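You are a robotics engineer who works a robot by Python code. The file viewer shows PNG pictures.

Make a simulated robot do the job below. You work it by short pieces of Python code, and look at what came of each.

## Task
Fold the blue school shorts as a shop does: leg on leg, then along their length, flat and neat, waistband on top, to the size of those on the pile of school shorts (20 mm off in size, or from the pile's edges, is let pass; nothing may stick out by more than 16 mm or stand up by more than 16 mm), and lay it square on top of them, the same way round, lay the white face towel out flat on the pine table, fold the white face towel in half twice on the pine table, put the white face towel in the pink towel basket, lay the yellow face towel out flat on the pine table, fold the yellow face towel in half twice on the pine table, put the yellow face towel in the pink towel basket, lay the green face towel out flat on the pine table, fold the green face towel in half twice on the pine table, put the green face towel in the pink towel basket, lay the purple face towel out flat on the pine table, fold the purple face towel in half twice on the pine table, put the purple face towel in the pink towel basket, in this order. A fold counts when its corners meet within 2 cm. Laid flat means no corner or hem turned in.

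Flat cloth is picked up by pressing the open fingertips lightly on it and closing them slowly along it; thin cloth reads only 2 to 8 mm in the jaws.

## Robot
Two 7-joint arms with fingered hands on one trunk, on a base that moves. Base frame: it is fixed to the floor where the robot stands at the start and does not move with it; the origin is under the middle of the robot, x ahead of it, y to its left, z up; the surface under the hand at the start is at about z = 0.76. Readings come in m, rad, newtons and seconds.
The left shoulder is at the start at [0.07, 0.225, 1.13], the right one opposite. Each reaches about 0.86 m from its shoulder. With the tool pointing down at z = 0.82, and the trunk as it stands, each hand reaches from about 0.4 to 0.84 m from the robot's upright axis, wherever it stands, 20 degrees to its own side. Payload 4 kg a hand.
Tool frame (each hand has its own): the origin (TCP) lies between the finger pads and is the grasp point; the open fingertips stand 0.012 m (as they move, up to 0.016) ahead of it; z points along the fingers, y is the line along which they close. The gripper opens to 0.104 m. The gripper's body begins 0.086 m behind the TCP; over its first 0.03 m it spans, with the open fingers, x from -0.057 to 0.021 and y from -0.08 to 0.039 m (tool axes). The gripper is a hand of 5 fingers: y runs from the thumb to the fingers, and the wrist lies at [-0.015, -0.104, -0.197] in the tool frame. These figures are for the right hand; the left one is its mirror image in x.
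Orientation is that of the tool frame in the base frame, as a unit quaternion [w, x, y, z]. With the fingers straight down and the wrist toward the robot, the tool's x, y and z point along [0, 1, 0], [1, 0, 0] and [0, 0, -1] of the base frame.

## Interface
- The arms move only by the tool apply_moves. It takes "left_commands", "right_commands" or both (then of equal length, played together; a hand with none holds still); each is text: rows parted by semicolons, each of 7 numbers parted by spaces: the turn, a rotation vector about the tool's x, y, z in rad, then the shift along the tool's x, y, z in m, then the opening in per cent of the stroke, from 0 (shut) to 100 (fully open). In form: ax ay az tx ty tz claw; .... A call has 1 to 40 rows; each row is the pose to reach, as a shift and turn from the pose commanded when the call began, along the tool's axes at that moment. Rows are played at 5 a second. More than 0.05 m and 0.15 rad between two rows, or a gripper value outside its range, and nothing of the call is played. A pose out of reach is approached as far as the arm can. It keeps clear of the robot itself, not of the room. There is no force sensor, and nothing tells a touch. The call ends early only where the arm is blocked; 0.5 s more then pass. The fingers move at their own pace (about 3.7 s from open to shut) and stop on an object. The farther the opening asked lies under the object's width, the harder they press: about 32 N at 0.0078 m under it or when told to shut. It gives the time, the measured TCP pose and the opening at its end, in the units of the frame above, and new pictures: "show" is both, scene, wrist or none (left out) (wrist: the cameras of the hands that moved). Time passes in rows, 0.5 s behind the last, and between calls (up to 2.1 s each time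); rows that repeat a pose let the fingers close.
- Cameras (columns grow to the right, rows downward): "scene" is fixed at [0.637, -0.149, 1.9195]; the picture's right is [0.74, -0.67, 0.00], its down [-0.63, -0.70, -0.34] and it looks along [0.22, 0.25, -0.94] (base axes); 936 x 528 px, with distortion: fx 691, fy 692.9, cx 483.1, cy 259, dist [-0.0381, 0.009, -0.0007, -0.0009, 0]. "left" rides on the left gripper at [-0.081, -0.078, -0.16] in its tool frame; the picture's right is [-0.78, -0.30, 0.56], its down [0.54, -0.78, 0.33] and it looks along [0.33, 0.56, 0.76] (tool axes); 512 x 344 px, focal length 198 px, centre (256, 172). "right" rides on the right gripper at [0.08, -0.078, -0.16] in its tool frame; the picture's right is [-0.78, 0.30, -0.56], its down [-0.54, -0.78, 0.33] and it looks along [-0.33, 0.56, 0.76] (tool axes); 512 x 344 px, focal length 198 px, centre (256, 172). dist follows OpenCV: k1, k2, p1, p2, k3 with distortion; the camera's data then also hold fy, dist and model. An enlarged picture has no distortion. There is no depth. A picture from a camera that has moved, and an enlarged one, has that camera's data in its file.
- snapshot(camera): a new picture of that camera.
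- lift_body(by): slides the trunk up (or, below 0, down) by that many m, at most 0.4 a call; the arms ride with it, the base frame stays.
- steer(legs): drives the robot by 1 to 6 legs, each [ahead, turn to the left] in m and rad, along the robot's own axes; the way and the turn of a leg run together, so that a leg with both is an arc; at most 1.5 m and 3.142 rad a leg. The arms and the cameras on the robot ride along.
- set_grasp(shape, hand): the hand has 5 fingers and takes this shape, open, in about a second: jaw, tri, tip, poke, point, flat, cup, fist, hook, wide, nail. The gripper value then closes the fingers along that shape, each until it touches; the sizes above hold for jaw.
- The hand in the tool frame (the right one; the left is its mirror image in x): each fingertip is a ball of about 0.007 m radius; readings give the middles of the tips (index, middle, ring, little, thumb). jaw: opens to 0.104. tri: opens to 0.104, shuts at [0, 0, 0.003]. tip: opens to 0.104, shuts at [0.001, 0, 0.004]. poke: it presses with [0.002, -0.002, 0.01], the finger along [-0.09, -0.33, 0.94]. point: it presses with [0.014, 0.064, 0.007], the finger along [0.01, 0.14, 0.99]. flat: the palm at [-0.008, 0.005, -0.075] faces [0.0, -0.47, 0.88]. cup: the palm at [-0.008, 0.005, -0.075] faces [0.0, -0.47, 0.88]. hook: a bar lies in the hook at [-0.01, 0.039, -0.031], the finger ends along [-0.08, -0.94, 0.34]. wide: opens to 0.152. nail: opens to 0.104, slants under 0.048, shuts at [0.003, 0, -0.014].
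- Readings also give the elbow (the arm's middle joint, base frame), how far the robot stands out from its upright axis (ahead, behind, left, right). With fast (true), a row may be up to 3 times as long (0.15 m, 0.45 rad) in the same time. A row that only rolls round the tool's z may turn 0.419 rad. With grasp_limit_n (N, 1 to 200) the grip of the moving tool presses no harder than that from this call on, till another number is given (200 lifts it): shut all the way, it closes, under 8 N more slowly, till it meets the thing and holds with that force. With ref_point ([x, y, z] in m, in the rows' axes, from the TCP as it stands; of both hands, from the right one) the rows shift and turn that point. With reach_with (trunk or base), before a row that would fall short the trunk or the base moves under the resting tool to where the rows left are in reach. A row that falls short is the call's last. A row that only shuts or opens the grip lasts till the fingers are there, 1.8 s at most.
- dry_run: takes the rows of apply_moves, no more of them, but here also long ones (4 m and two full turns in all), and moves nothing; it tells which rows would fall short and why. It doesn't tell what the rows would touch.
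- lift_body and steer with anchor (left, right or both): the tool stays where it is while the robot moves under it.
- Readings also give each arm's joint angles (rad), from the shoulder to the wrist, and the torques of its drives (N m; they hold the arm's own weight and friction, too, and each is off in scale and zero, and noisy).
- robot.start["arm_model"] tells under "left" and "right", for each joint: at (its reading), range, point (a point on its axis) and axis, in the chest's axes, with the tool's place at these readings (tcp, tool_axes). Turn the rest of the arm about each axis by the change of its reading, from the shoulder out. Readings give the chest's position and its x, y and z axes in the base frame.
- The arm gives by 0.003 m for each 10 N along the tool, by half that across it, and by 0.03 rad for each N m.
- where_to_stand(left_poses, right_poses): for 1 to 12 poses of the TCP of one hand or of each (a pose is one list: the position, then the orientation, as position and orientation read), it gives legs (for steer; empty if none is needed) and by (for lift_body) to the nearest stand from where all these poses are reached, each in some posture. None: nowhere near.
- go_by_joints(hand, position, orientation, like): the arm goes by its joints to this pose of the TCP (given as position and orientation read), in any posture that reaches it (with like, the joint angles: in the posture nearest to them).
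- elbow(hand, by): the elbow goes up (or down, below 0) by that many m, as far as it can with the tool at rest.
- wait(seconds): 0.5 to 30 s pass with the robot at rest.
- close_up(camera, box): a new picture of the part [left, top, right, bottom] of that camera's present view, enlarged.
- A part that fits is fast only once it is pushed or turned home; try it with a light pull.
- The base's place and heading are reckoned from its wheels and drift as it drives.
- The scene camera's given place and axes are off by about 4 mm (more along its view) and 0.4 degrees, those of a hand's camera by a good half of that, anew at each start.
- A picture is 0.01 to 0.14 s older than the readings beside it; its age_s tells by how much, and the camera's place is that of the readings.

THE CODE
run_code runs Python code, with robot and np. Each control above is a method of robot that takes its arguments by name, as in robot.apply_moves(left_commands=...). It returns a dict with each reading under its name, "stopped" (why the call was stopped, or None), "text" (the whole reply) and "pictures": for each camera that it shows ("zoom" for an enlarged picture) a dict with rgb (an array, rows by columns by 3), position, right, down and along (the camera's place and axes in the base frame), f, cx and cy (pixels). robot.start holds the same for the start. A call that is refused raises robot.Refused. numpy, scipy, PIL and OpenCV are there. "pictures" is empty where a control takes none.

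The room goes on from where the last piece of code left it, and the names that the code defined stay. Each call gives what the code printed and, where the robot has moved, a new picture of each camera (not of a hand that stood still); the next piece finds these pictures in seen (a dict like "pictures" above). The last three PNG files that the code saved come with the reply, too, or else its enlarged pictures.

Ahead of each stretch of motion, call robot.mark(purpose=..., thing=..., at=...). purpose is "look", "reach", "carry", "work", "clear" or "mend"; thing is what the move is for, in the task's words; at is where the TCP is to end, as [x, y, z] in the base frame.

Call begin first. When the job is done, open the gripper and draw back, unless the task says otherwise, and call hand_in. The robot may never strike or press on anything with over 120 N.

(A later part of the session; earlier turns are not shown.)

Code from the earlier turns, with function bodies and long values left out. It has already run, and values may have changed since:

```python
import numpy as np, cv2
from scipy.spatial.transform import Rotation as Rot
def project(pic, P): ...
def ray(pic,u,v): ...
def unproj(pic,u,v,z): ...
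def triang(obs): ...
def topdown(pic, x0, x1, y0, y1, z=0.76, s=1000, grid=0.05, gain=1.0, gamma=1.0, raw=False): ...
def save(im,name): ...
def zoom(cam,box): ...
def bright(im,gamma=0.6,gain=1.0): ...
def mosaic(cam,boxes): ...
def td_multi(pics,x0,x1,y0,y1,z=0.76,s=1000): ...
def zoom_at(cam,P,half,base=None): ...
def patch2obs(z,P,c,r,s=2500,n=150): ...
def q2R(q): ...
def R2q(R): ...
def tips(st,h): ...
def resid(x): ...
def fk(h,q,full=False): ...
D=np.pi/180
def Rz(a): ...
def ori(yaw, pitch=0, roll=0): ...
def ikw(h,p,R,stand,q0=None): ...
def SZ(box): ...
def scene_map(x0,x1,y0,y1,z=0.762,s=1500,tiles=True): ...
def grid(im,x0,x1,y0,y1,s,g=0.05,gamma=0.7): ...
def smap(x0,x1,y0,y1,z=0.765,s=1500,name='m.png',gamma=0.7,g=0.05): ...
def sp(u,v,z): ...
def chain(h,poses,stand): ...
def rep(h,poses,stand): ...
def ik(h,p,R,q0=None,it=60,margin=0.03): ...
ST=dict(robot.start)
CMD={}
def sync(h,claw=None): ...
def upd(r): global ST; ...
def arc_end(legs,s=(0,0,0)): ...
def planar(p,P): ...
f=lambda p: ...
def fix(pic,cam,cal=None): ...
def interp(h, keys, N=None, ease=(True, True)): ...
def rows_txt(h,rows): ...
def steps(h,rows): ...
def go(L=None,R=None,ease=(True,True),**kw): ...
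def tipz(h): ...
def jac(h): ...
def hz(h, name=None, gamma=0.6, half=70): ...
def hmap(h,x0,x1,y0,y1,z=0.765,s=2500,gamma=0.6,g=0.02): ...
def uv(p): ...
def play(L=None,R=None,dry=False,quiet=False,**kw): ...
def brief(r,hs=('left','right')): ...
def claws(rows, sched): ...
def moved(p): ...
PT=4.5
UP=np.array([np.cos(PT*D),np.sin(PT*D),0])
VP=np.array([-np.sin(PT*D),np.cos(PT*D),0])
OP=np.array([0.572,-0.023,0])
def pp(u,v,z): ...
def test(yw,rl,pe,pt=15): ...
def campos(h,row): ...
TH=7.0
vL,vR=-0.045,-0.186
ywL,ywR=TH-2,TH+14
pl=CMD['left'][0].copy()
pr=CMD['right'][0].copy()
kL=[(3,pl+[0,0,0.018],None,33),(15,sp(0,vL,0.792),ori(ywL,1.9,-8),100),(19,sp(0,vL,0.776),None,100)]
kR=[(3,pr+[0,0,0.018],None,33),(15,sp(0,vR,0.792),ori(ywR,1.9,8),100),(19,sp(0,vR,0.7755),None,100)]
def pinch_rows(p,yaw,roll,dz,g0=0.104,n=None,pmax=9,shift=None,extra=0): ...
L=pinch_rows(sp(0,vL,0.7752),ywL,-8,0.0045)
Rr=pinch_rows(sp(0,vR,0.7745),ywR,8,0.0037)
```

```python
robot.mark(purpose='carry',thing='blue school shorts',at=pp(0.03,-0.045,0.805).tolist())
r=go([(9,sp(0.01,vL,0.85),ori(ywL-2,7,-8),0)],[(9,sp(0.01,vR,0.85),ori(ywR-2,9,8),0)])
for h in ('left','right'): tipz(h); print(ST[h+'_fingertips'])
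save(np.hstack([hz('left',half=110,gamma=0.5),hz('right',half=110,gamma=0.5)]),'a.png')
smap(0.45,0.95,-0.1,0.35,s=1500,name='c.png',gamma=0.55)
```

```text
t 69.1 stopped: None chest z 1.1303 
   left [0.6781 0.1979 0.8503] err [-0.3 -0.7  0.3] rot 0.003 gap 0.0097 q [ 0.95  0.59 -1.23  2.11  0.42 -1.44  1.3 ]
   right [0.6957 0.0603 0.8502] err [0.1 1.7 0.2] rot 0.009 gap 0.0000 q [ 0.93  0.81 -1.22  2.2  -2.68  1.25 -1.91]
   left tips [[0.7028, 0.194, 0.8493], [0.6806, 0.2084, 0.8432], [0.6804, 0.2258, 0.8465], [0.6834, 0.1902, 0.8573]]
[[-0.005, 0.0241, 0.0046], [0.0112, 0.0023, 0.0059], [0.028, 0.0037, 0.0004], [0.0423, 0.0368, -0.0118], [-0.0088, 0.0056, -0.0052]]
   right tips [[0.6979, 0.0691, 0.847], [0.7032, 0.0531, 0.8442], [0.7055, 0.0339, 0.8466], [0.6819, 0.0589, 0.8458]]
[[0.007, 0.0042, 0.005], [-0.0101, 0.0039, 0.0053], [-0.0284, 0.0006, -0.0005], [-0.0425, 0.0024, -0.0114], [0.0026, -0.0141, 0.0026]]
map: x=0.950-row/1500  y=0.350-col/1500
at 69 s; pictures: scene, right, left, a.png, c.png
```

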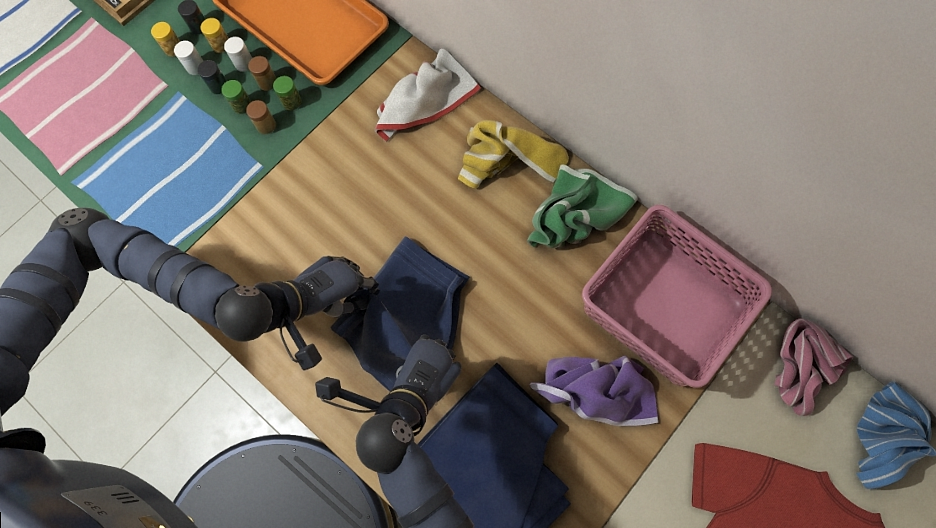

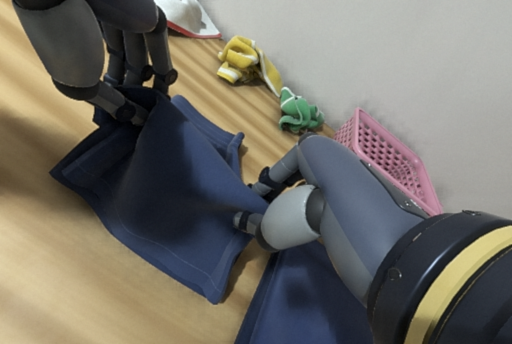

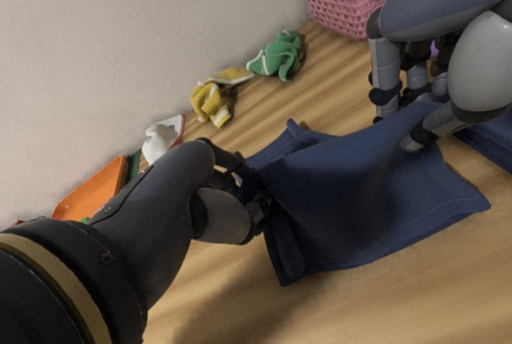

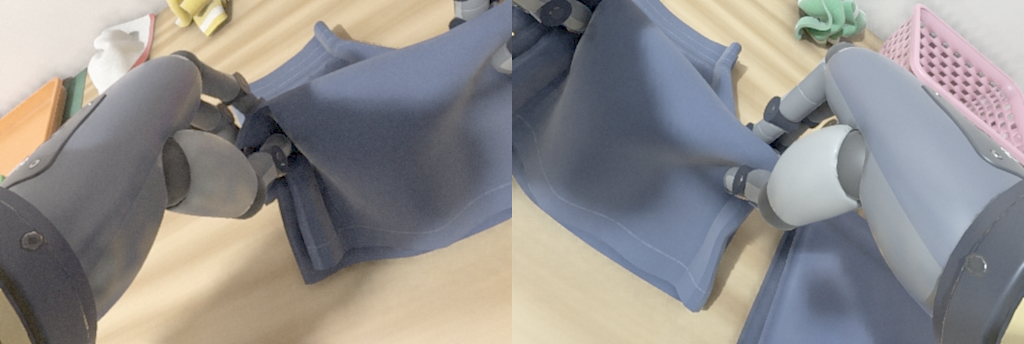

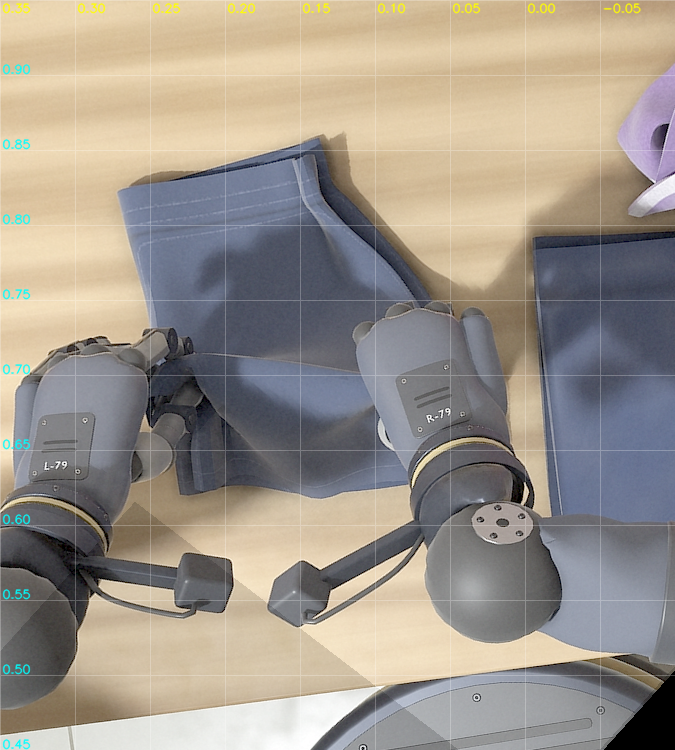

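```python
wL,wR=-0.043,-0.191
kL=[(8,sp(0.04,vL,0.97),ori(2,8,-8),0),(13,[0.735,0.10,1.025],ori(1,10,-8),0),(22,pp(0.22,wL,1.022),ori(PT-4,12,-8),0)]
kR=[(8,sp(0.04,vR-0.004,0.97),ori(18,10,8),0),(13,[0.75,-0.046,1.025],ori(17,11,8),0),(22,pp(0.225,wR,1.022),ori(PT+11,13,8),0)]
L=interp('left',kL); Rr=interp('right',kR)
print(min(np.linalg.norm(campos('left',a)-campos('right',b)) for a,b in zip(L,Rr)),[round(np.linalg.norm(a[0]-b[0]),3) for a,b in zip(L,Rr)][::3])
r=play(L,Rr)
save(np.hstack([hz('left',half=115,gamma=0.5),hz('right',half=115,gamma=0.5)]),'a.png')
```

```text
0.05353296429747306 [np.float64(0.141), np.float64(0.143), np.float64(0.145), np.float64(0.146), np.float64(0.147), np.float64(0.147), np.float64(0.148), np.float64(0.148)]
t 74.0 stopped: None chest z 1.1319 
   left [ 0.7938 -0.0516  1.0205] err [-0.9 -3.  -1.5] rot 0.012 gap 0.0095 q [ 1.62 -0.19 -1.44  1.26  0.78 -1.37  1.4 ]
   right [ 0.811  -0.1929  1.0217] err [-0.3  2.9 -0.3] rot 0.008 gap 0.0000 q [ 1.11  1.33 -0.87  1.86 -1.83  0.99 -2.67]
at 75 s; pictures: scene, right, left, a.png
```

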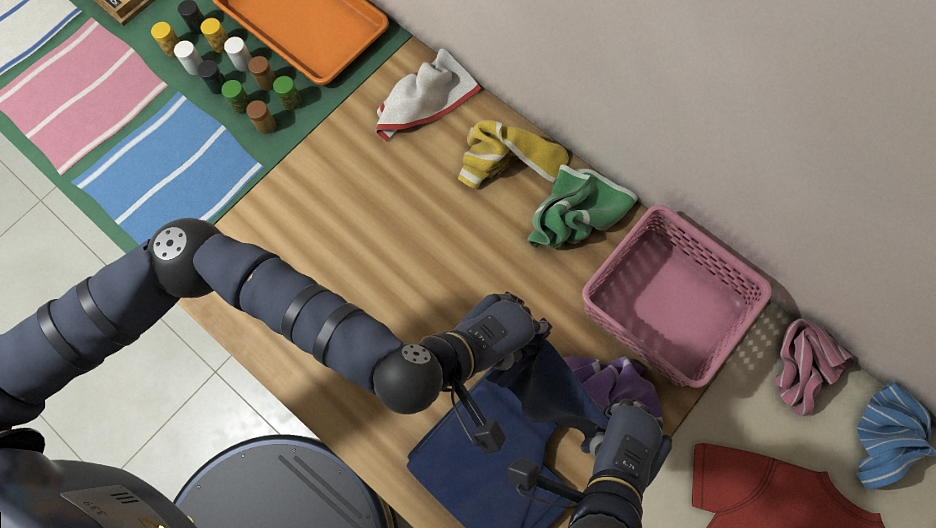

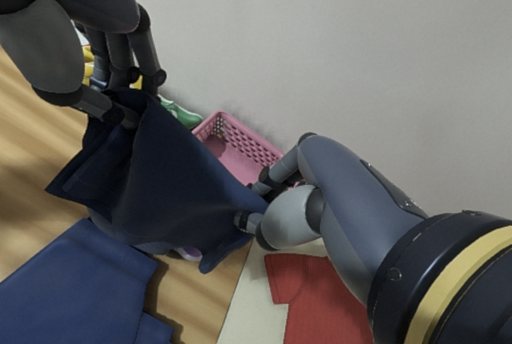

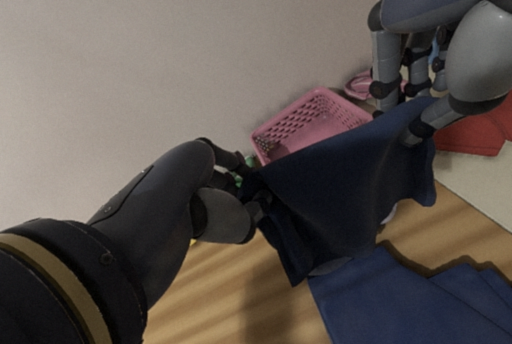

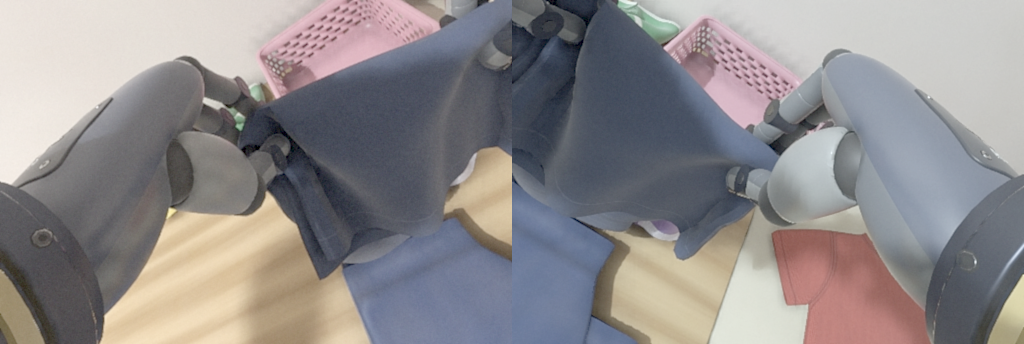

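```python
def ppc(p): d=np.array(p)-OP; return np.array([d@UP,d@VP,p[2]])
Lp=fix(seen['left'],'left'); Rp=fix(seen['right'],'right')
for n,a,b in (('hem left',(292,287),(46,190)),('hem right',(430,206),(203,272))):
    P,res=triang([(Lp,*a),(Rp,*b)]); print(n,ppc(P),np.round(res,4))
Za=fix(zoom('left',[270,180,450,301]),'left'); Zb=fix(zoom('right',[40,160,220,281]),'right')
save(np.hstack([bright(Za['rgb'],0.4),bright(Zb['rgb'],0.4)]),'a.png')
save(bright(zoom('scene',[440,300,680,470])['rgb'],0.4),'b.png')
```

```text
hem left [ 0.165  -0.0275  0.9509] [0.0007 0.0007]
hem right [ 0.1915 -0.1948  0.91  ] [0. 0.]
at 75 s; pictures: a.png, b.png
```

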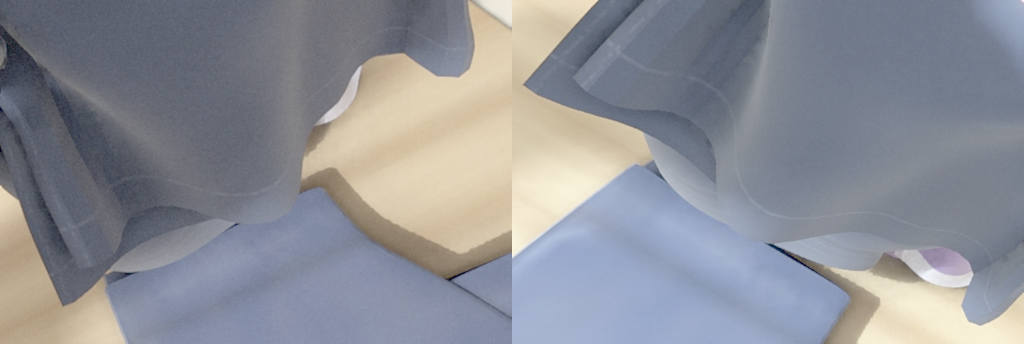

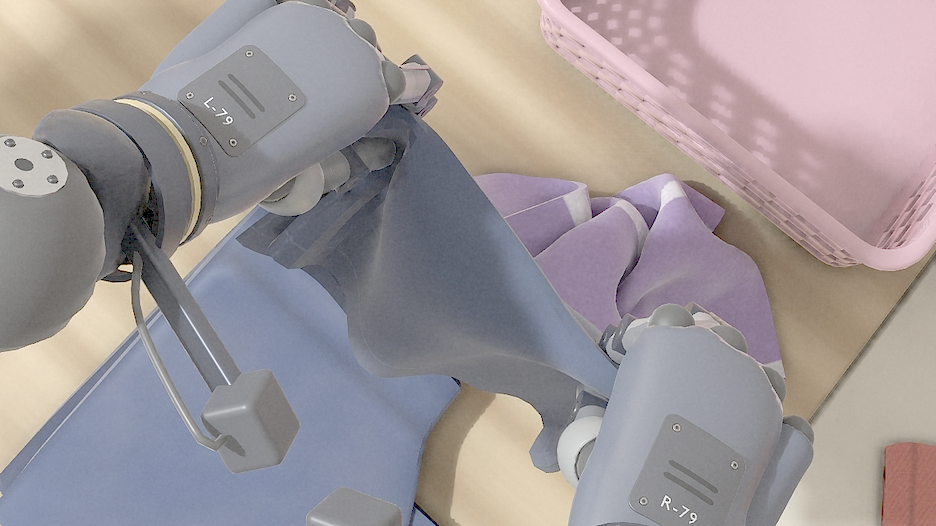

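```python
wL,wR=-0.044,-0.187
ZP=0.783
def both(keys,yl=PT-4,yr=PT+11):
    kL=[(n,pp(u,wL,ZP+h),ori(yl,pit,-8),0) for n,u,h,pit in keys]; kR=[(n,pp(u+0.002,wR,ZP+h),ori(yr,pit,8),0) for n,u,h,pit in keys]
    L=interp('left',kL); Rr=interp('right',kR)
    print('cam dist',min(np.linalg.norm(campos('left',a)-campos('right',b)) for a,b in zip(L,Rr))); return L,Rr
full=[(6,0.20,0.19,27),(11,0.175,0.135,36),(14,0.152,0.108,38),(20,0.10,0.07,38),(26,0.045,0.03,38)]
ok=play(*both(full),dry=True)
if ok:
    r=play(*both(full[:3]))
    save(np.hstack([hz('left',half=115,gamma=0.45),hz('right',half=115,gamma=0.45)]),'a.png')
    save(bright(zoom('scene',[380,340,640,528])['rgb'],0.45),'b.png')
```

```text
cam dist 0.048540368253865526
left rows 26 max step 0.015 m 0.058 rad
right rows 26 max step 0.015 m 0.054 rad
DRY: every row is in reach
cam dist 0.04854036825386564
t 79.1 stopped: None chest z 1.1295 
   left [ 0.7265 -0.0565  0.8904] err [-0.5 -1.6 -0.6] rot 0.009 gap 0.0097 q [ 1.09 -0.17 -1.63  1.59 -0.22 -1.58  1.68]
   right [ 0.7402 -0.1956  0.8909] err [ 0.   1.7 -0.1] rot 0.008 gap 0.0000 q [-0.45  0.96  0.27  2.18 -2.65  0.42 -2.49]
at 80 s; pictures: scene, right, left, a.png, b.png
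```

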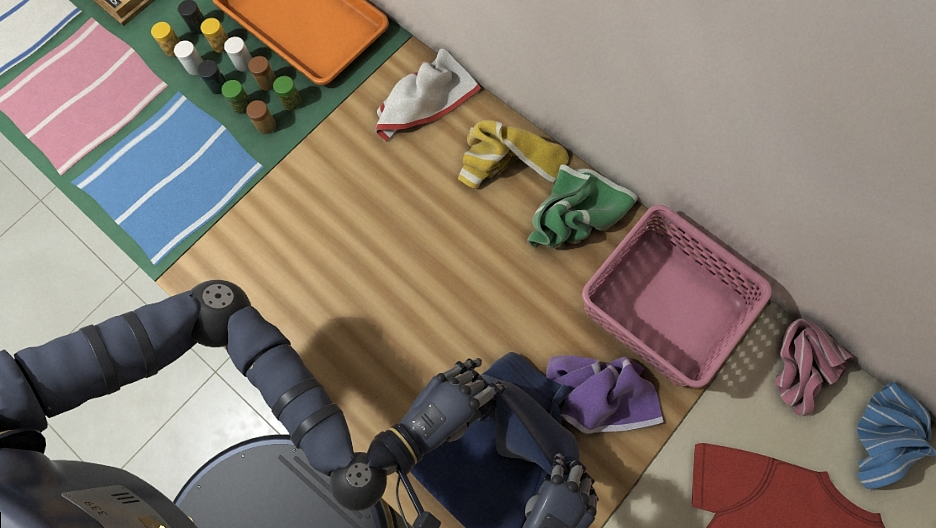

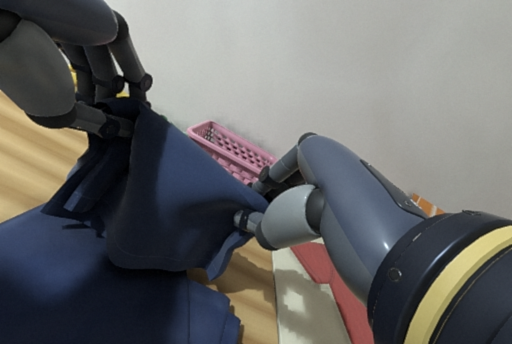

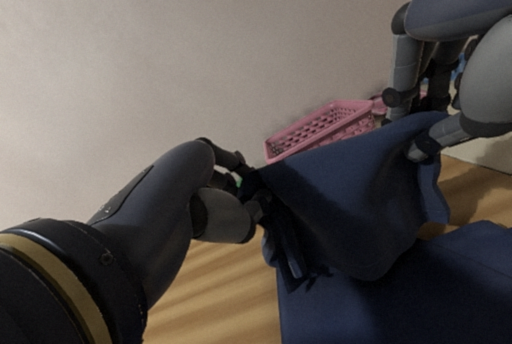

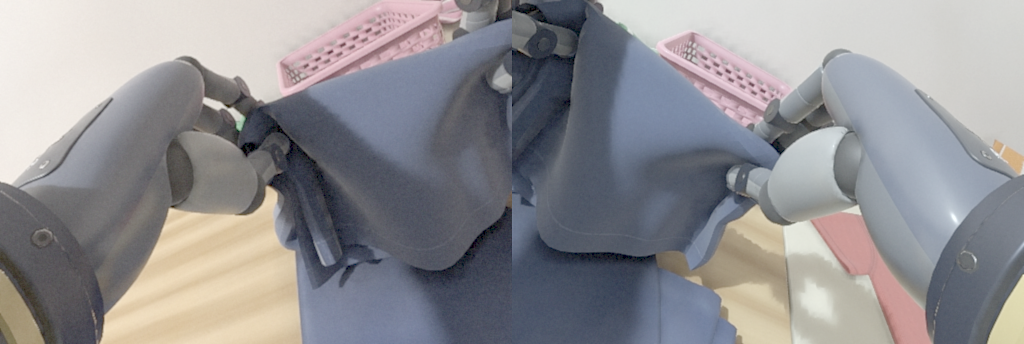

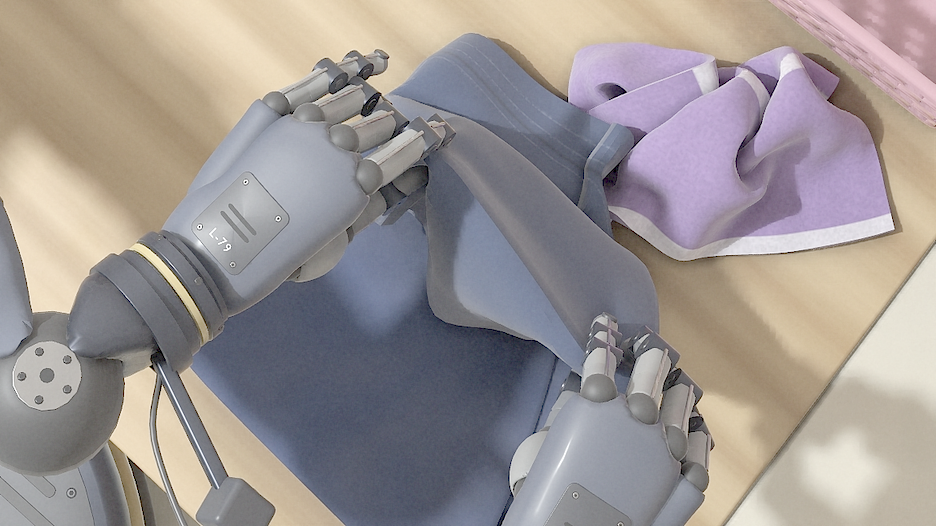

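```python
Lp=fix(seen['left'],'left'); Rp=fix(seen['right'],'right')
for n,a,b in (('hem left',(290,292),(42,210)),('hem right',(443,222),(212,278)),('flute',(368,280),(112,262))):
    P,res=triang([(Lp,*a),(Rp,*b)]); print(n,ppc(P),np.round(res,4))
Za=fix(zoom('left',[260,180,460,314]),'left'); Zb=fix(zoom('right',[30,160,240,301]),'right')
save(np.hstack([bright(Za['rgb'],0.38),bright(Zb['rgb'],0.38)]),'a.png')
```

```text
hem left [ 0.1119 -0.0367  0.8228] [0.0004 0.0004]
hem right [ 0.1588 -0.192   0.7846] [0.0001 0.0001]
flute [ 0.1102 -0.1015  0.8074] [0.0009 0.0009]
at 80 s; pictures: a.png
```

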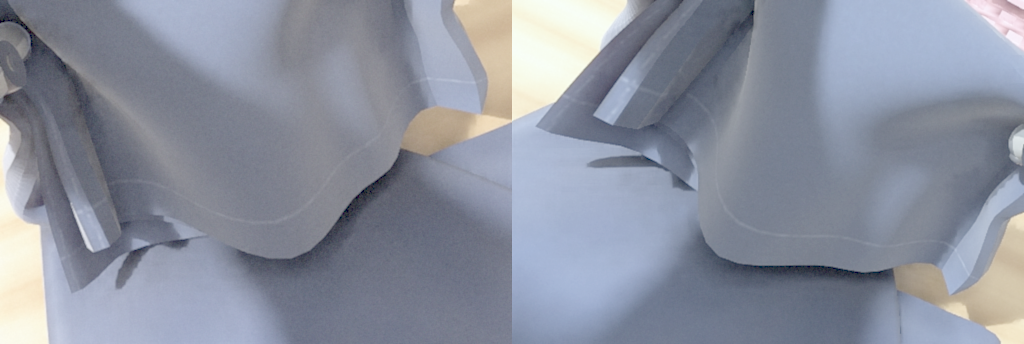

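```python
def both2(keys,yl=PT-4,yr=PT+11,sep=0.141,vc=-0.1155):
    kL=[];kR=[]
    for n,uL,hL,uR,hR,pit in keys:
        dy=np.sqrt(sep**2-(hL-hR)**2-(uL-uR)**2)
        kL.append((n,pp(uL,vc+dy/2,ZP+hL),ori(yl,pit,-8),0)); kR.append((n,pp(uR,vc-dy/2,ZP+hR),ori(yr,pit,8),0))
    L=interp('left',kL); Rr=interp('right',kR)
    print('cam dist',min(np.linalg.norm(campos('left',a)-campos('right',b)) for a,b in zip(L,Rr))); return L,Rr
r=play(*both2([(5,0.162,0.066,0.16,0.092,38),(10,0.125,0.064,0.127,0.084,38),(15,0.088,0.058,0.09,0.066,38)]))
Za=fix(zoom('left',[250,150,490,311]),'left'); Zb=fix(zoom('right',[20,120,280,295]),'right')
save(np.hstack([bright(Za['rgb'],0.38),bright(Zb['rgb'],0.38)]),'a.png')
save(bright(zoom('scene',[380,340,640,528])['rgb'],0.45),'b.png')
```

```text
cam dist 0.04696799131198364
t 83.3 stopped: None chest z 1.1297 
   left [ 0.6628 -0.0614  0.8401] err [-0.5 -0.3 -0.9] rot 0.008 gap 0.0093 q [ 0.75 -0.16 -1.59  1.65 -0.54 -1.61  1.55]
   right [ 0.6769 -0.1998  0.8488] err [ 0.6  1.4 -0.2] rot 0.008 gap 0.0000 q [-0.73  0.81  0.37  2.25 -2.72  0.27 -2.56]
at 85 s; pictures: scene, right, left, a.png, b.png
```

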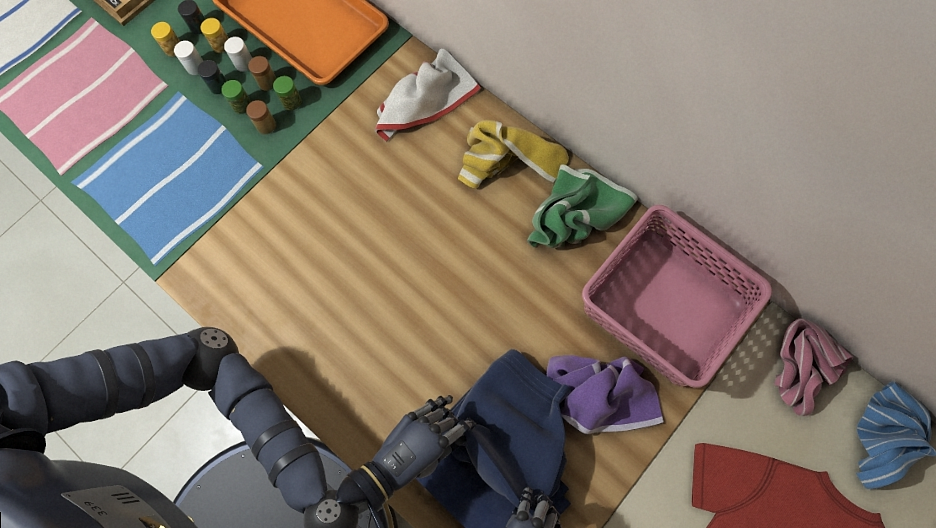

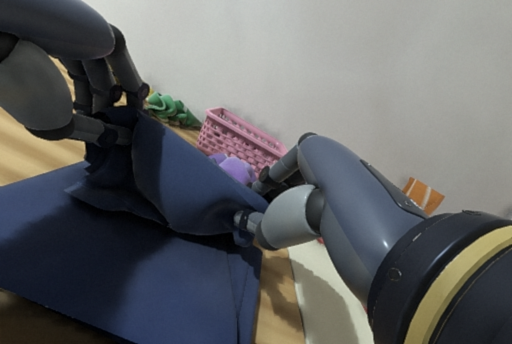

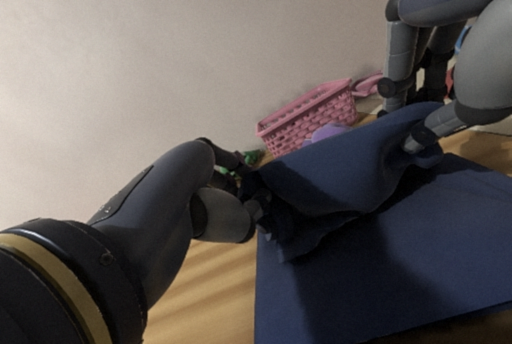

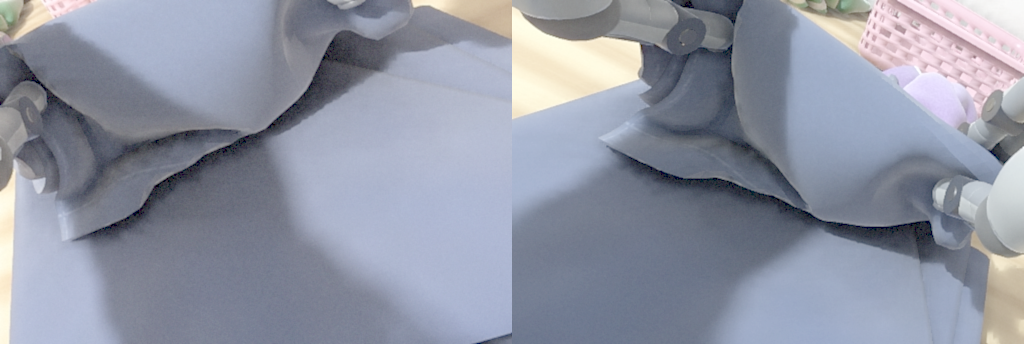

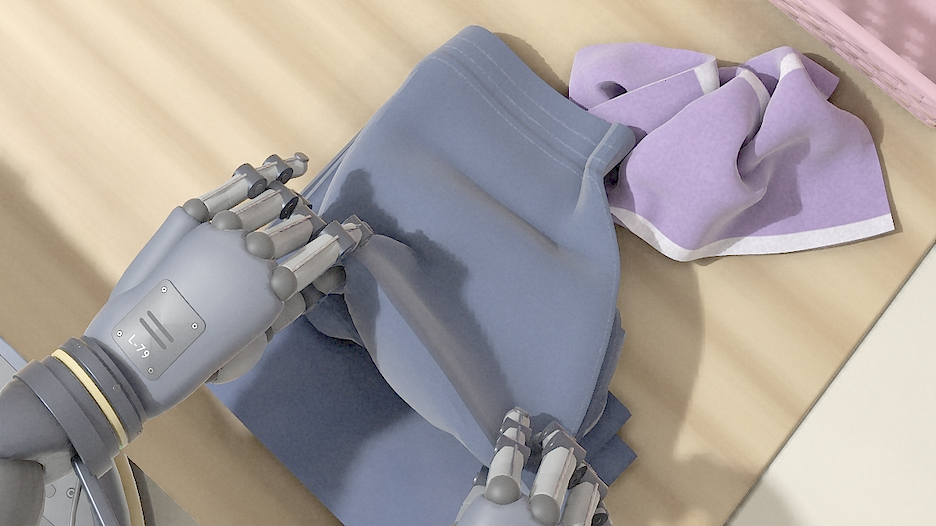

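```python
def tri2(a,b,A=None,B=None):
    P,res=triang([(A or Za,*a),(B or Zb,*b)]); return P,max(res)
for n,a,b in (('inner corner',(63,240),(600-512,139)),('inner hem mid',(155,186),(720-512,178)),('junction',(250,132),(812-512,211)),('outer corner',(38,190),(643-512,103)),('right corner',(375,38),(950-512,248))):
    P,e=tri2(a,b); print(n,ppc(P),round(e,4))
Zc=fix(zoom('left',[250,180,380,267]),'left'); Zd=fix(zoom('right',[55,130,205,231]),'right')
save(np.hstack([bright(Zc['rgb'],0.33),bright(Zd['rgb'],0.33)]),'a.png')
```

```text
inner corner [ 0.0578 -0.0408  0.7981] 0.0006
inner hem mid [ 0.0725 -0.0839  0.7935] 0.0001
junction [ 0.0727 -0.1279  0.8005] 0.0001
outer corner [ 0.0885 -0.0316  0.8008] 0.0023
right corner [ 0.1282 -0.2092  0.7757] 0.0007
at 85 s; pictures: a.png
```

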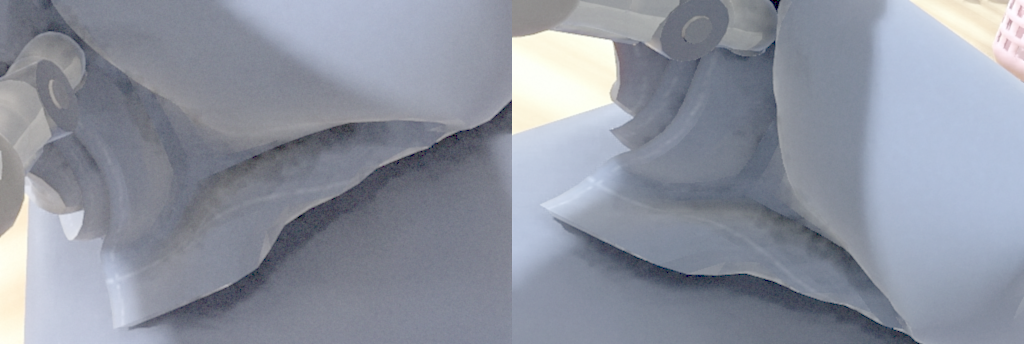

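```python
def ori2(yaw,pitch,roll,y0=0):
    # as ori, but the hand is pitched as a whole about the fold line (heading y0)
    return Rz(y0*D)@Rot.from_rotvec([0,-pitch*D,0]).as_matrix()@Rz(-y0*D)@ori(yaw,0,roll)
def both3(keys,sep=0.141,vc=-0.1155):
    kL=[];kR=[]
    for n,uL,hL,uR,hR,pit in keys:
        dy=np.sqrt(sep**2-(hL-hR)**2-(uL-uR)**2)
        Q=Rz(PT*D)@Rot.from_rotvec([0,-(pit-38)*D,0]).as_matrix()@Rz(-PT*D)
        kL.append((n,pp(uL,vc+dy/2,ZP+hL),Q@ori(PT-4,38,-8),0)); kR.append((n,pp(uR,vc-dy/2,ZP+hR),Q@ori(PT+11,38,8),0))
    L=interp('left',kL); Rr=interp('right',kR)
    print('cam dist',min(np.linalg.norm(campos('left',a)-campos('right',b)) for a,b in zip(L,Rr))); return L,Rr
robot.mark(purpose='mend',thing='blue school shorts',at=pp(0.15,-0.045,ZP+0.135).tolist())
full=[(7,0.115,0.11,0.117,0.115,50),(15,0.15,0.138,0.15,0.138,72),(20,0.15,0.09,0.15,0.10,72),(26,0.09,0.06,0.09,0.065,58),(32,0.035,0.035,0.035,0.035,40)]
ok=play(*both3(full),dry=True)
if ok:
    r=play(*both3(full[:2])); print(ST['left_elbow'],ST['right_elbow'])
    Za=fix(zoom('left',[230,140,500,321]),'left'); Zb=fix(zoom('right',[10,110,290,298]),'right')
    save(np.hstack([bright(Za['rgb'],0.38),bright(Zb['rgb'],0.38)]),'a.png')
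    save(bright(zoom('scene',[380,340,640,528])['rgb'],0.45),'b.png')
```

```text
cam dist 0.04649550874849612
left rows 32 max step 0.014 m 0.069 rad
right rows 32 max step 0.014 m 0.069 rad
DRY: every row is in reach
cam dist 0.04651540151208528
t 88.4 stopped: None chest z 1.1295 
   left [ 0.7253 -0.0571  0.9198] err [ 0.2 -1.  -1.2] rot 0.013 gap 0.0091 q [ 0.77 -0.16 -1.6   1.44 -1.13 -1.42  1.7 ]
   right [ 0.7365 -0.1951  0.9205] err [ 0.4  1.6 -0.5] rot 0.005 gap 0.0000 q [-0.44  0.61  0.24  2.04 -2.78 -0.26 -2.82]
[0.455, 0.275, 0.897] [0.227, -0.339, 0.879]
at 89 s; pictures: scene, right, left, a.png, b.png
```

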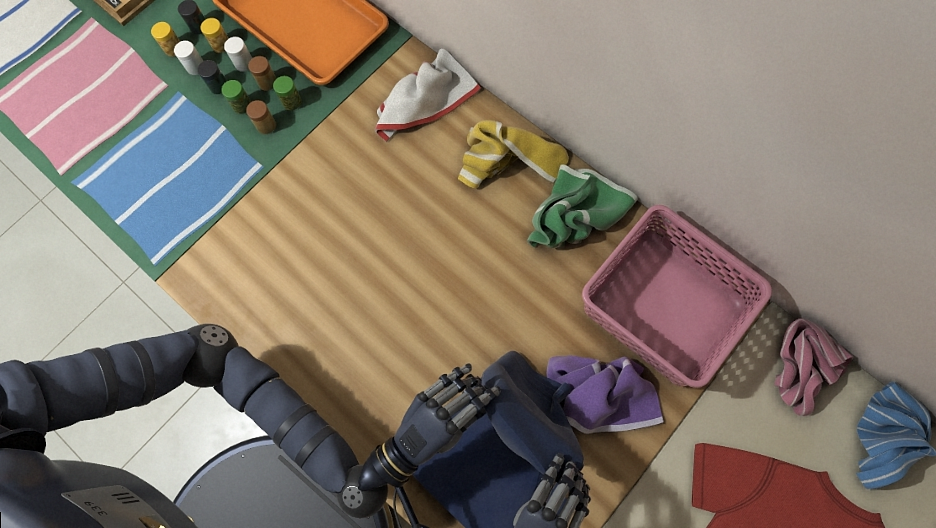

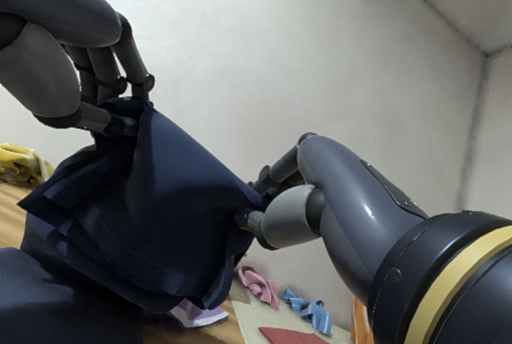

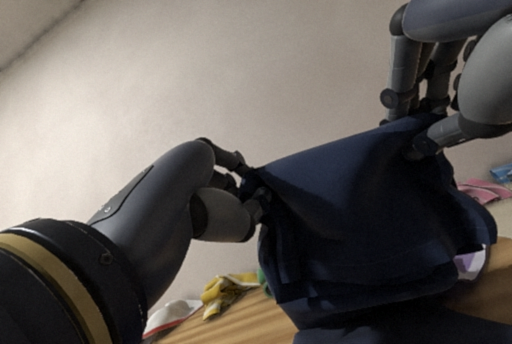

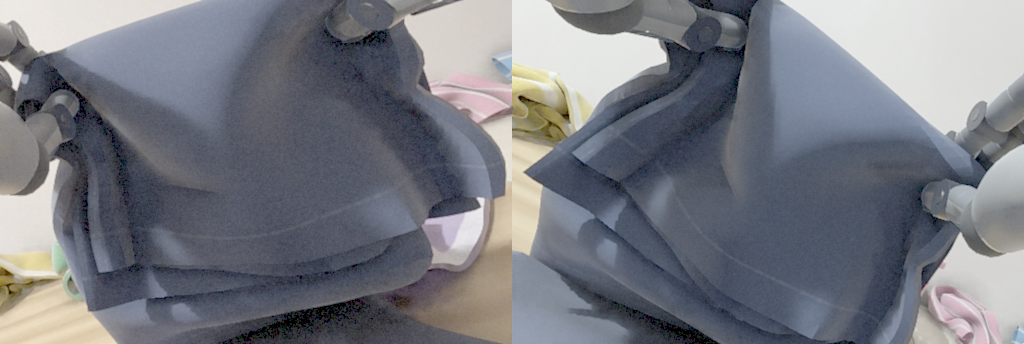

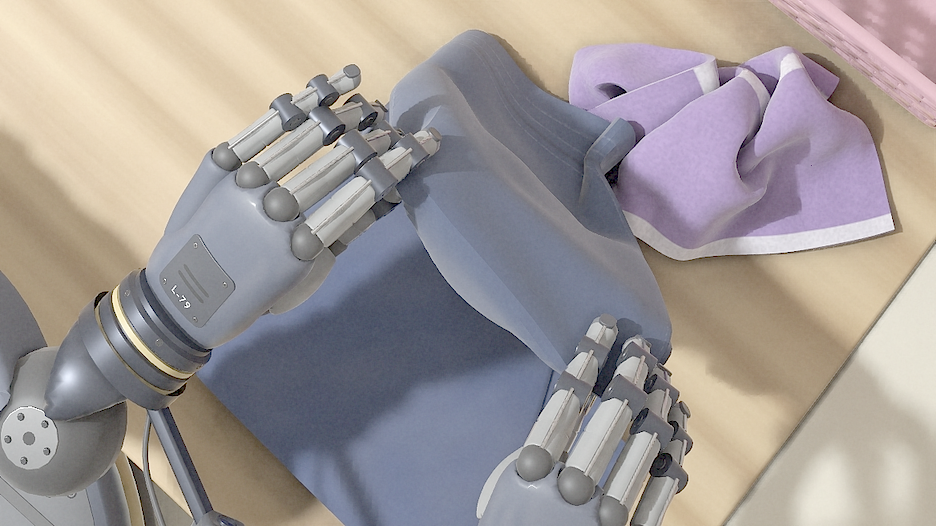

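```python
for n,a,b in (('inner corner',(88,311),(12,175)),('outer corner',(97,273),(61,154)),('waist part left',(105,335),(20,255))):
    P,e=tri2(a,b); print(n,ppc(P),round(e,4))
Lp=fix(seen['left'],'left'); Rp=fix(seen['right'],'right')
for n,a,b in (('hem right',(492,245),(212,308)),('flute',(455,290),(165,312))):
    P,res=triang([(Lp,*a),(Rp,*b)]); print(n,ppc(P),np.round(res,4))
Zc=fix(zoom('left',[362,200,512,301]),'left'); Zd=fix(zoom('right',[100,235,262,344]),'right')
save(np.hstack([bright(Zc['rgb'],0.35),bright(Zd['rgb'],0.35)]),'a.png')
```

```text
inner corner [ 0.1469 -0.0239  0.8386] 0.001
outer corner [ 0.1378 -0.0384  0.8549] 0.0004
waist part left [0.244  0.0093 0.7801] 0.0096
hem right [ 0.1799 -0.1992  0.8185] [0.0011 0.0011]
flute [ 0.1865 -0.1608  0.795 ] [0.0026 0.0026]
at 89 s; pictures: a.png
```

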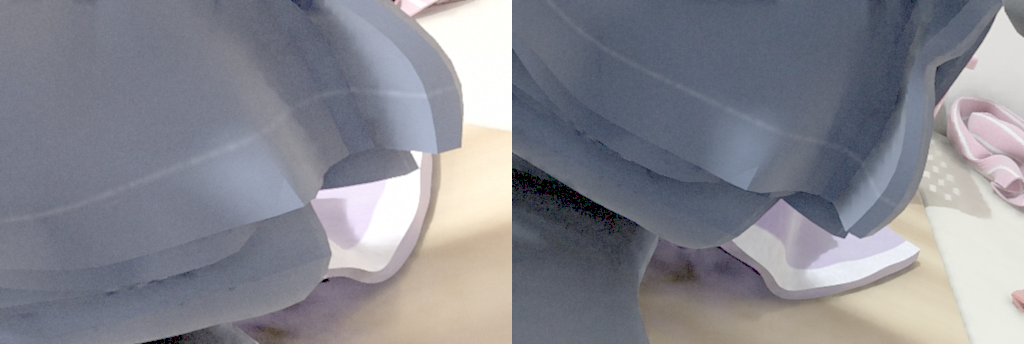

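```python
robot.mark(purpose='carry',thing='blue school shorts',at=pp(0.03,-0.045,0.815).tolist())
r=play(*both3([(4,0.149,0.11,0.148,0.112,74),(8,0.136,0.08,0.134,0.088,73),(13,0.098,0.064,0.098,0.068,64),(18,0.062,0.05,0.062,0.05,54)]))
Za=fix(zoom('left',[230,140,500,321]),'left'); Zb=fix(zoom('right',[10,110,290,298]),'right')
save(np.hstack([bright(Za['rgb'],0.38),bright(Zb['rgb'],0.38)]),'a.png')
def pile_outline(im,x1,y1,s):
    P=[(0.790,-0.007),(0.794,-0.15),(0.762,-0.155),(0.737,-0.173),(0.74,-0.231),(0.727,-0.249),(0.60,-0.249),(0.592,-0.24),(0.572,-0.035),(0.582,-0.022)]
    cv2.polylines(im,[np.array([[(y1-y)*s,(x1-x)*s] for x,y in P]).round().astype(np.int32)],True,(255,40,40),1,cv2.LINE_AA); return im
def pilemap(z=0.80,name='b.png',gamma=0.5):
    im,_=scene_map(0.52,0.88,-0.30,0.06,z,2000); save(pile_outline(grid(im,0.52,0.88,-0.30,0.06,2000,0.02,gamma),0.88,0.06,2000),name)
pilemap()
```

```text
cam dist 0.0466377851373667
t 92.8 stopped: None chest z 1.1298 
   left [ 0.6374 -0.0633  0.8321] err [ 0.1 -0.3 -0.9] rot 0.010 gap 0.0091 q [ 0.5  -0.14 -1.59  1.57 -1.07 -1.47  1.56]
   right [ 0.6486 -0.2021  0.8324] err [ 0.2  1.5 -0.6] rot 0.002 gap 0.0000 q [-0.79  0.6   0.3   2.15 -2.76 -0.18 -2.8 ]
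at 93 s; pictures: scene, right, left, a.png, b.png
```

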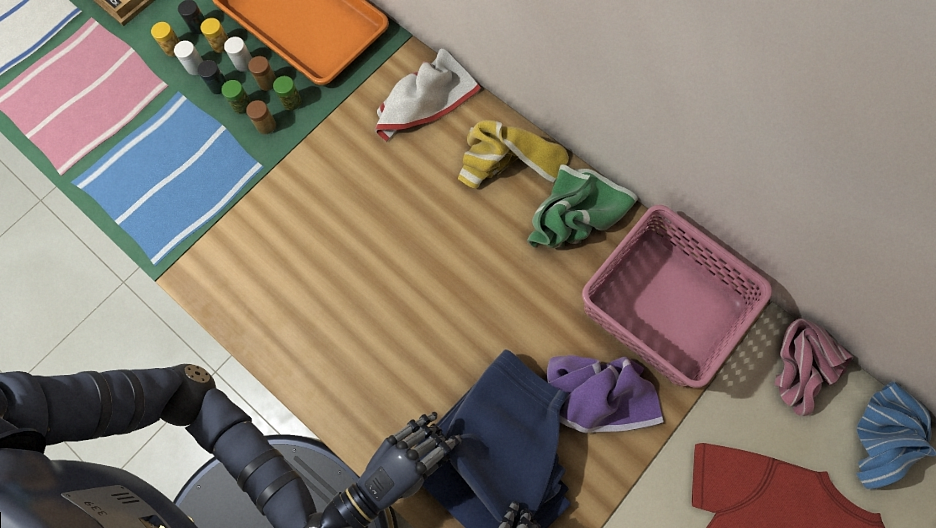

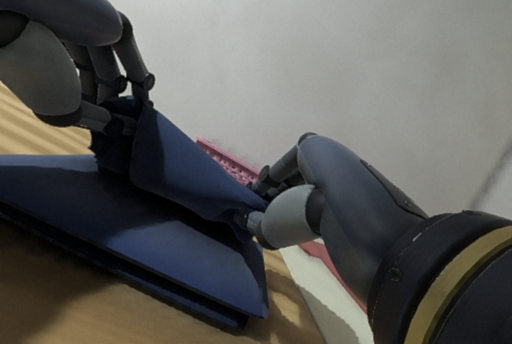

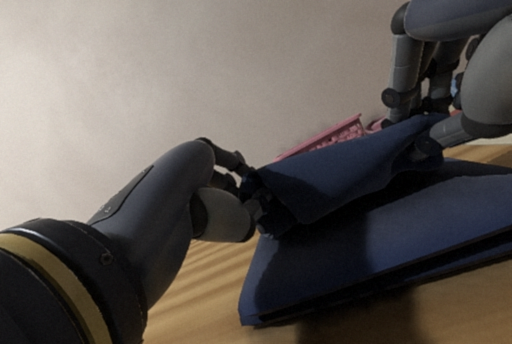

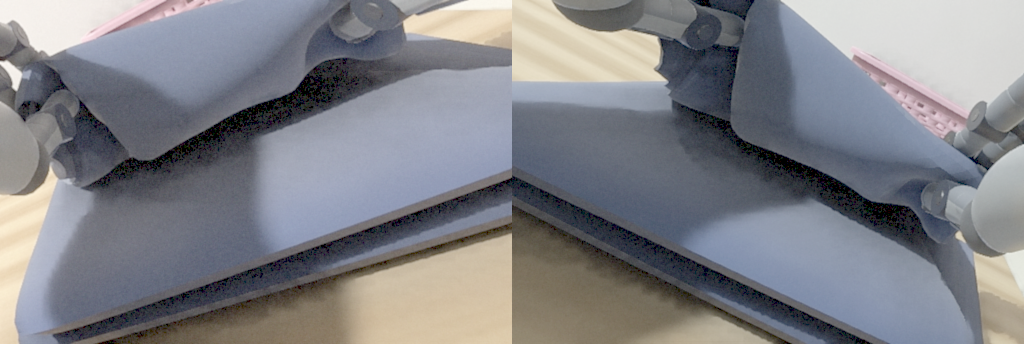

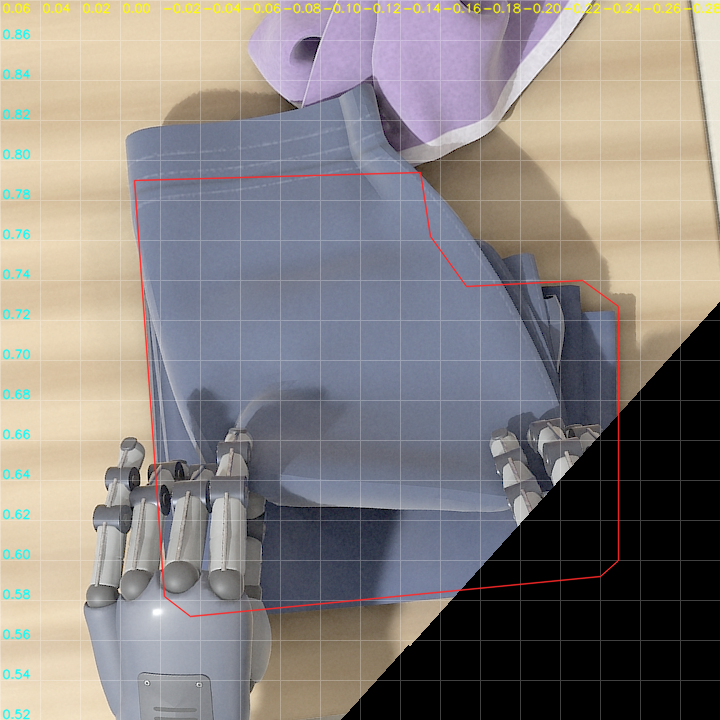

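```python
r=play(*both3([(9,0.034,0.034,0.019,0.032,45)],vc=-0.1175))
Za=fix(zoom('left',[230,140,500,321]),'left'); Zb=fix(zoom('right',[10,110,290,298]),'right')
save(np.hstack([bright(Za['rgb'],0.38),bright(Zb['rgb'],0.38)]),'a.png')
pilemap()
```

```text
cam dist 0.046783050023861565
t 94.9 stopped: None chest z 1.1301 
   left [ 0.6092 -0.0681  0.8165] err [-0.4 -0.5 -0.5] rot 0.013 gap 0.0089 q [ 0.54 -0.15 -1.66  1.64 -0.87 -1.6   1.55]
   right [ 0.6071 -0.2063  0.8157] err [1.4 2.2 0.7] rot 0.014 gap 0.0000 q [-0.96  0.61  0.37  2.23 -2.74 -0.1  -2.77]
at 96 s; pictures: scene, right, left, a.png, b.png
```

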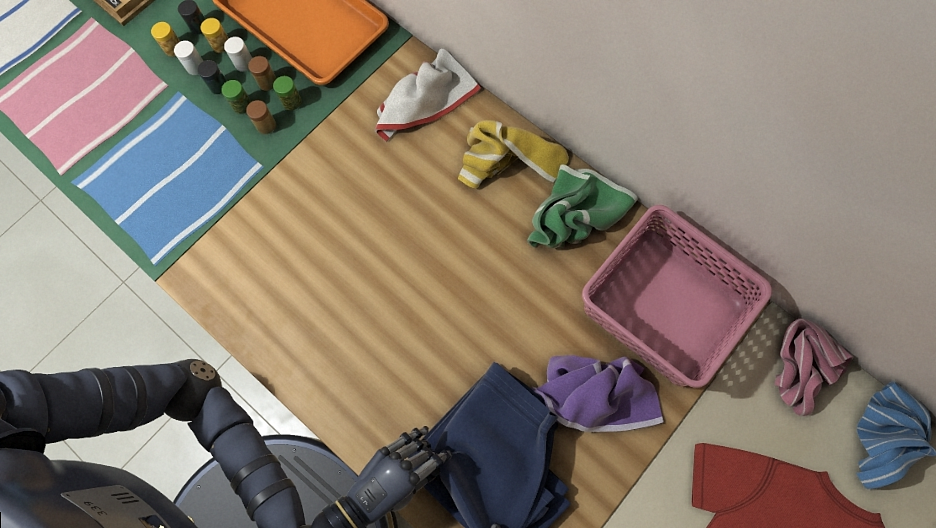

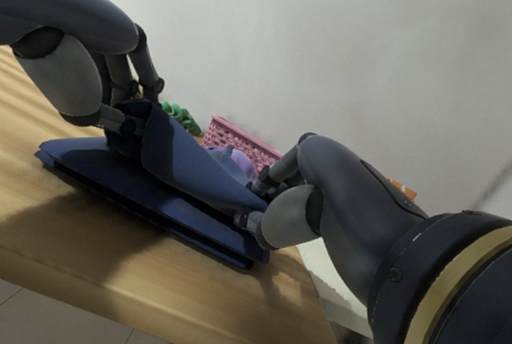

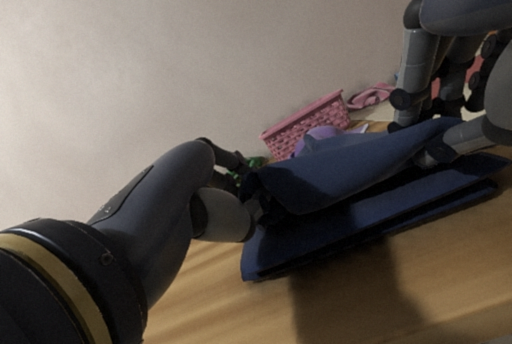

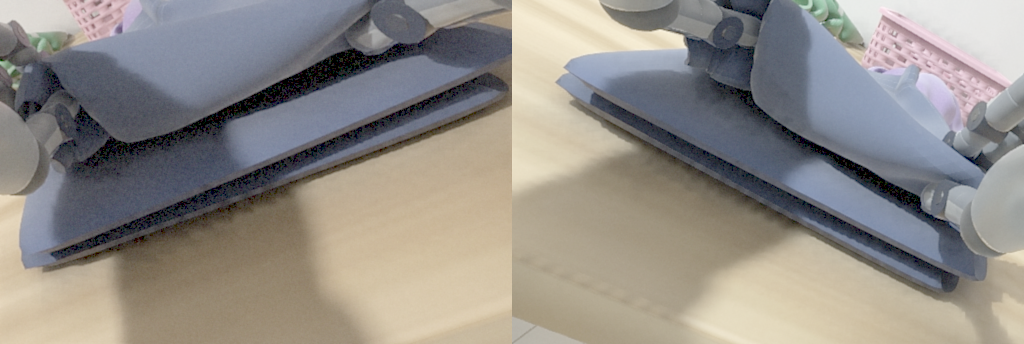

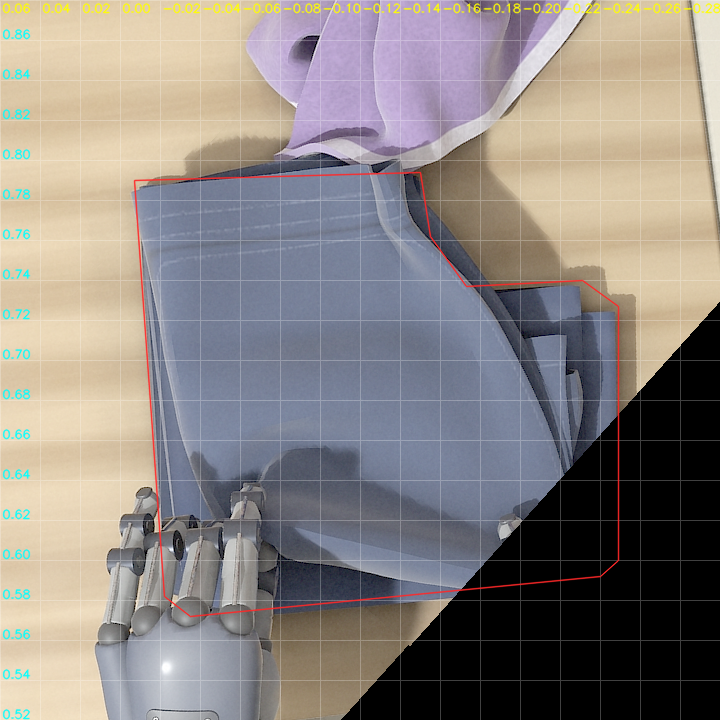

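```python
pl,Rl,_=CMD['left']; pr,Rr_,_=CMD['right']
robot.mark(purpose='clear',thing='blue school shorts',at=(pl+[-0.06,0.03,0.07]).tolist())
kL=[(2,pl,Rl,40),(7,pl+[-0.004,0,0.006],Rl,40),(12,pl+[-0.045,0.004,0.028],Rl,40),(17,pl+[-0.06,0.035,0.075],ori(-8,30,-8),40)]
kR=[(2,pr,Rr_,35),(7,pr+[-0.004,0,0.006],Rr_,35),(12,pr+[-0.04,-0.004,0.026],Rr_,35),(17,pr+[-0.03,-0.06,0.06],ori(22,32,8),35)]
r=play(claws(interp('left',kL),{0:40}),claws(interp('right',kR),{0:35}))
Za=fix(zoom('left',[230,110,512,300]),'left'); Zb=fix(zoom('right',[0,100,290,295]),'right')
save(np.hstack([bright(Za['rgb'],0.42),bright(Zb['rgb'],0.42)]),'a.png')
pilemap()
```

```text
DRY: left hand would fall short: row 13, 14, 15, 16, 17 (row 13: the arm would meet the robot's body; short by 0.011 m and 0.035 rad; the last pose is in reach with the trunk moved by 0.1 m; with reach_with the robot looks for a place from which the rows are in reach) | right hand would fall short: row 13, 14, 15, 16, 17 (row 13: joint 1, 5 at its end (1 is at the shoulder); short by 0.008 m and 0.017 rad; another posture of the arm reaches the last pose; with reach_with the robot looks for a place from which the rows are in reach)
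Traceback (most recent call last):
  File "code51", line 6, in <module>
    r=play(claws(interp('left',kL),{0:40}),claws(interp('right',kR),{0:35}))
  File "code29", line 20, in play
    if not ok: raise RuntimeError('not in reach; nothing moved')
               ^^^^^^^^^^^^^^^^^^^^^^^^^^^^^^^^^^^^^^^^^^^^^^^^^
RuntimeError: not in reach; nothing moved
at 96 s; pictures: scene
```

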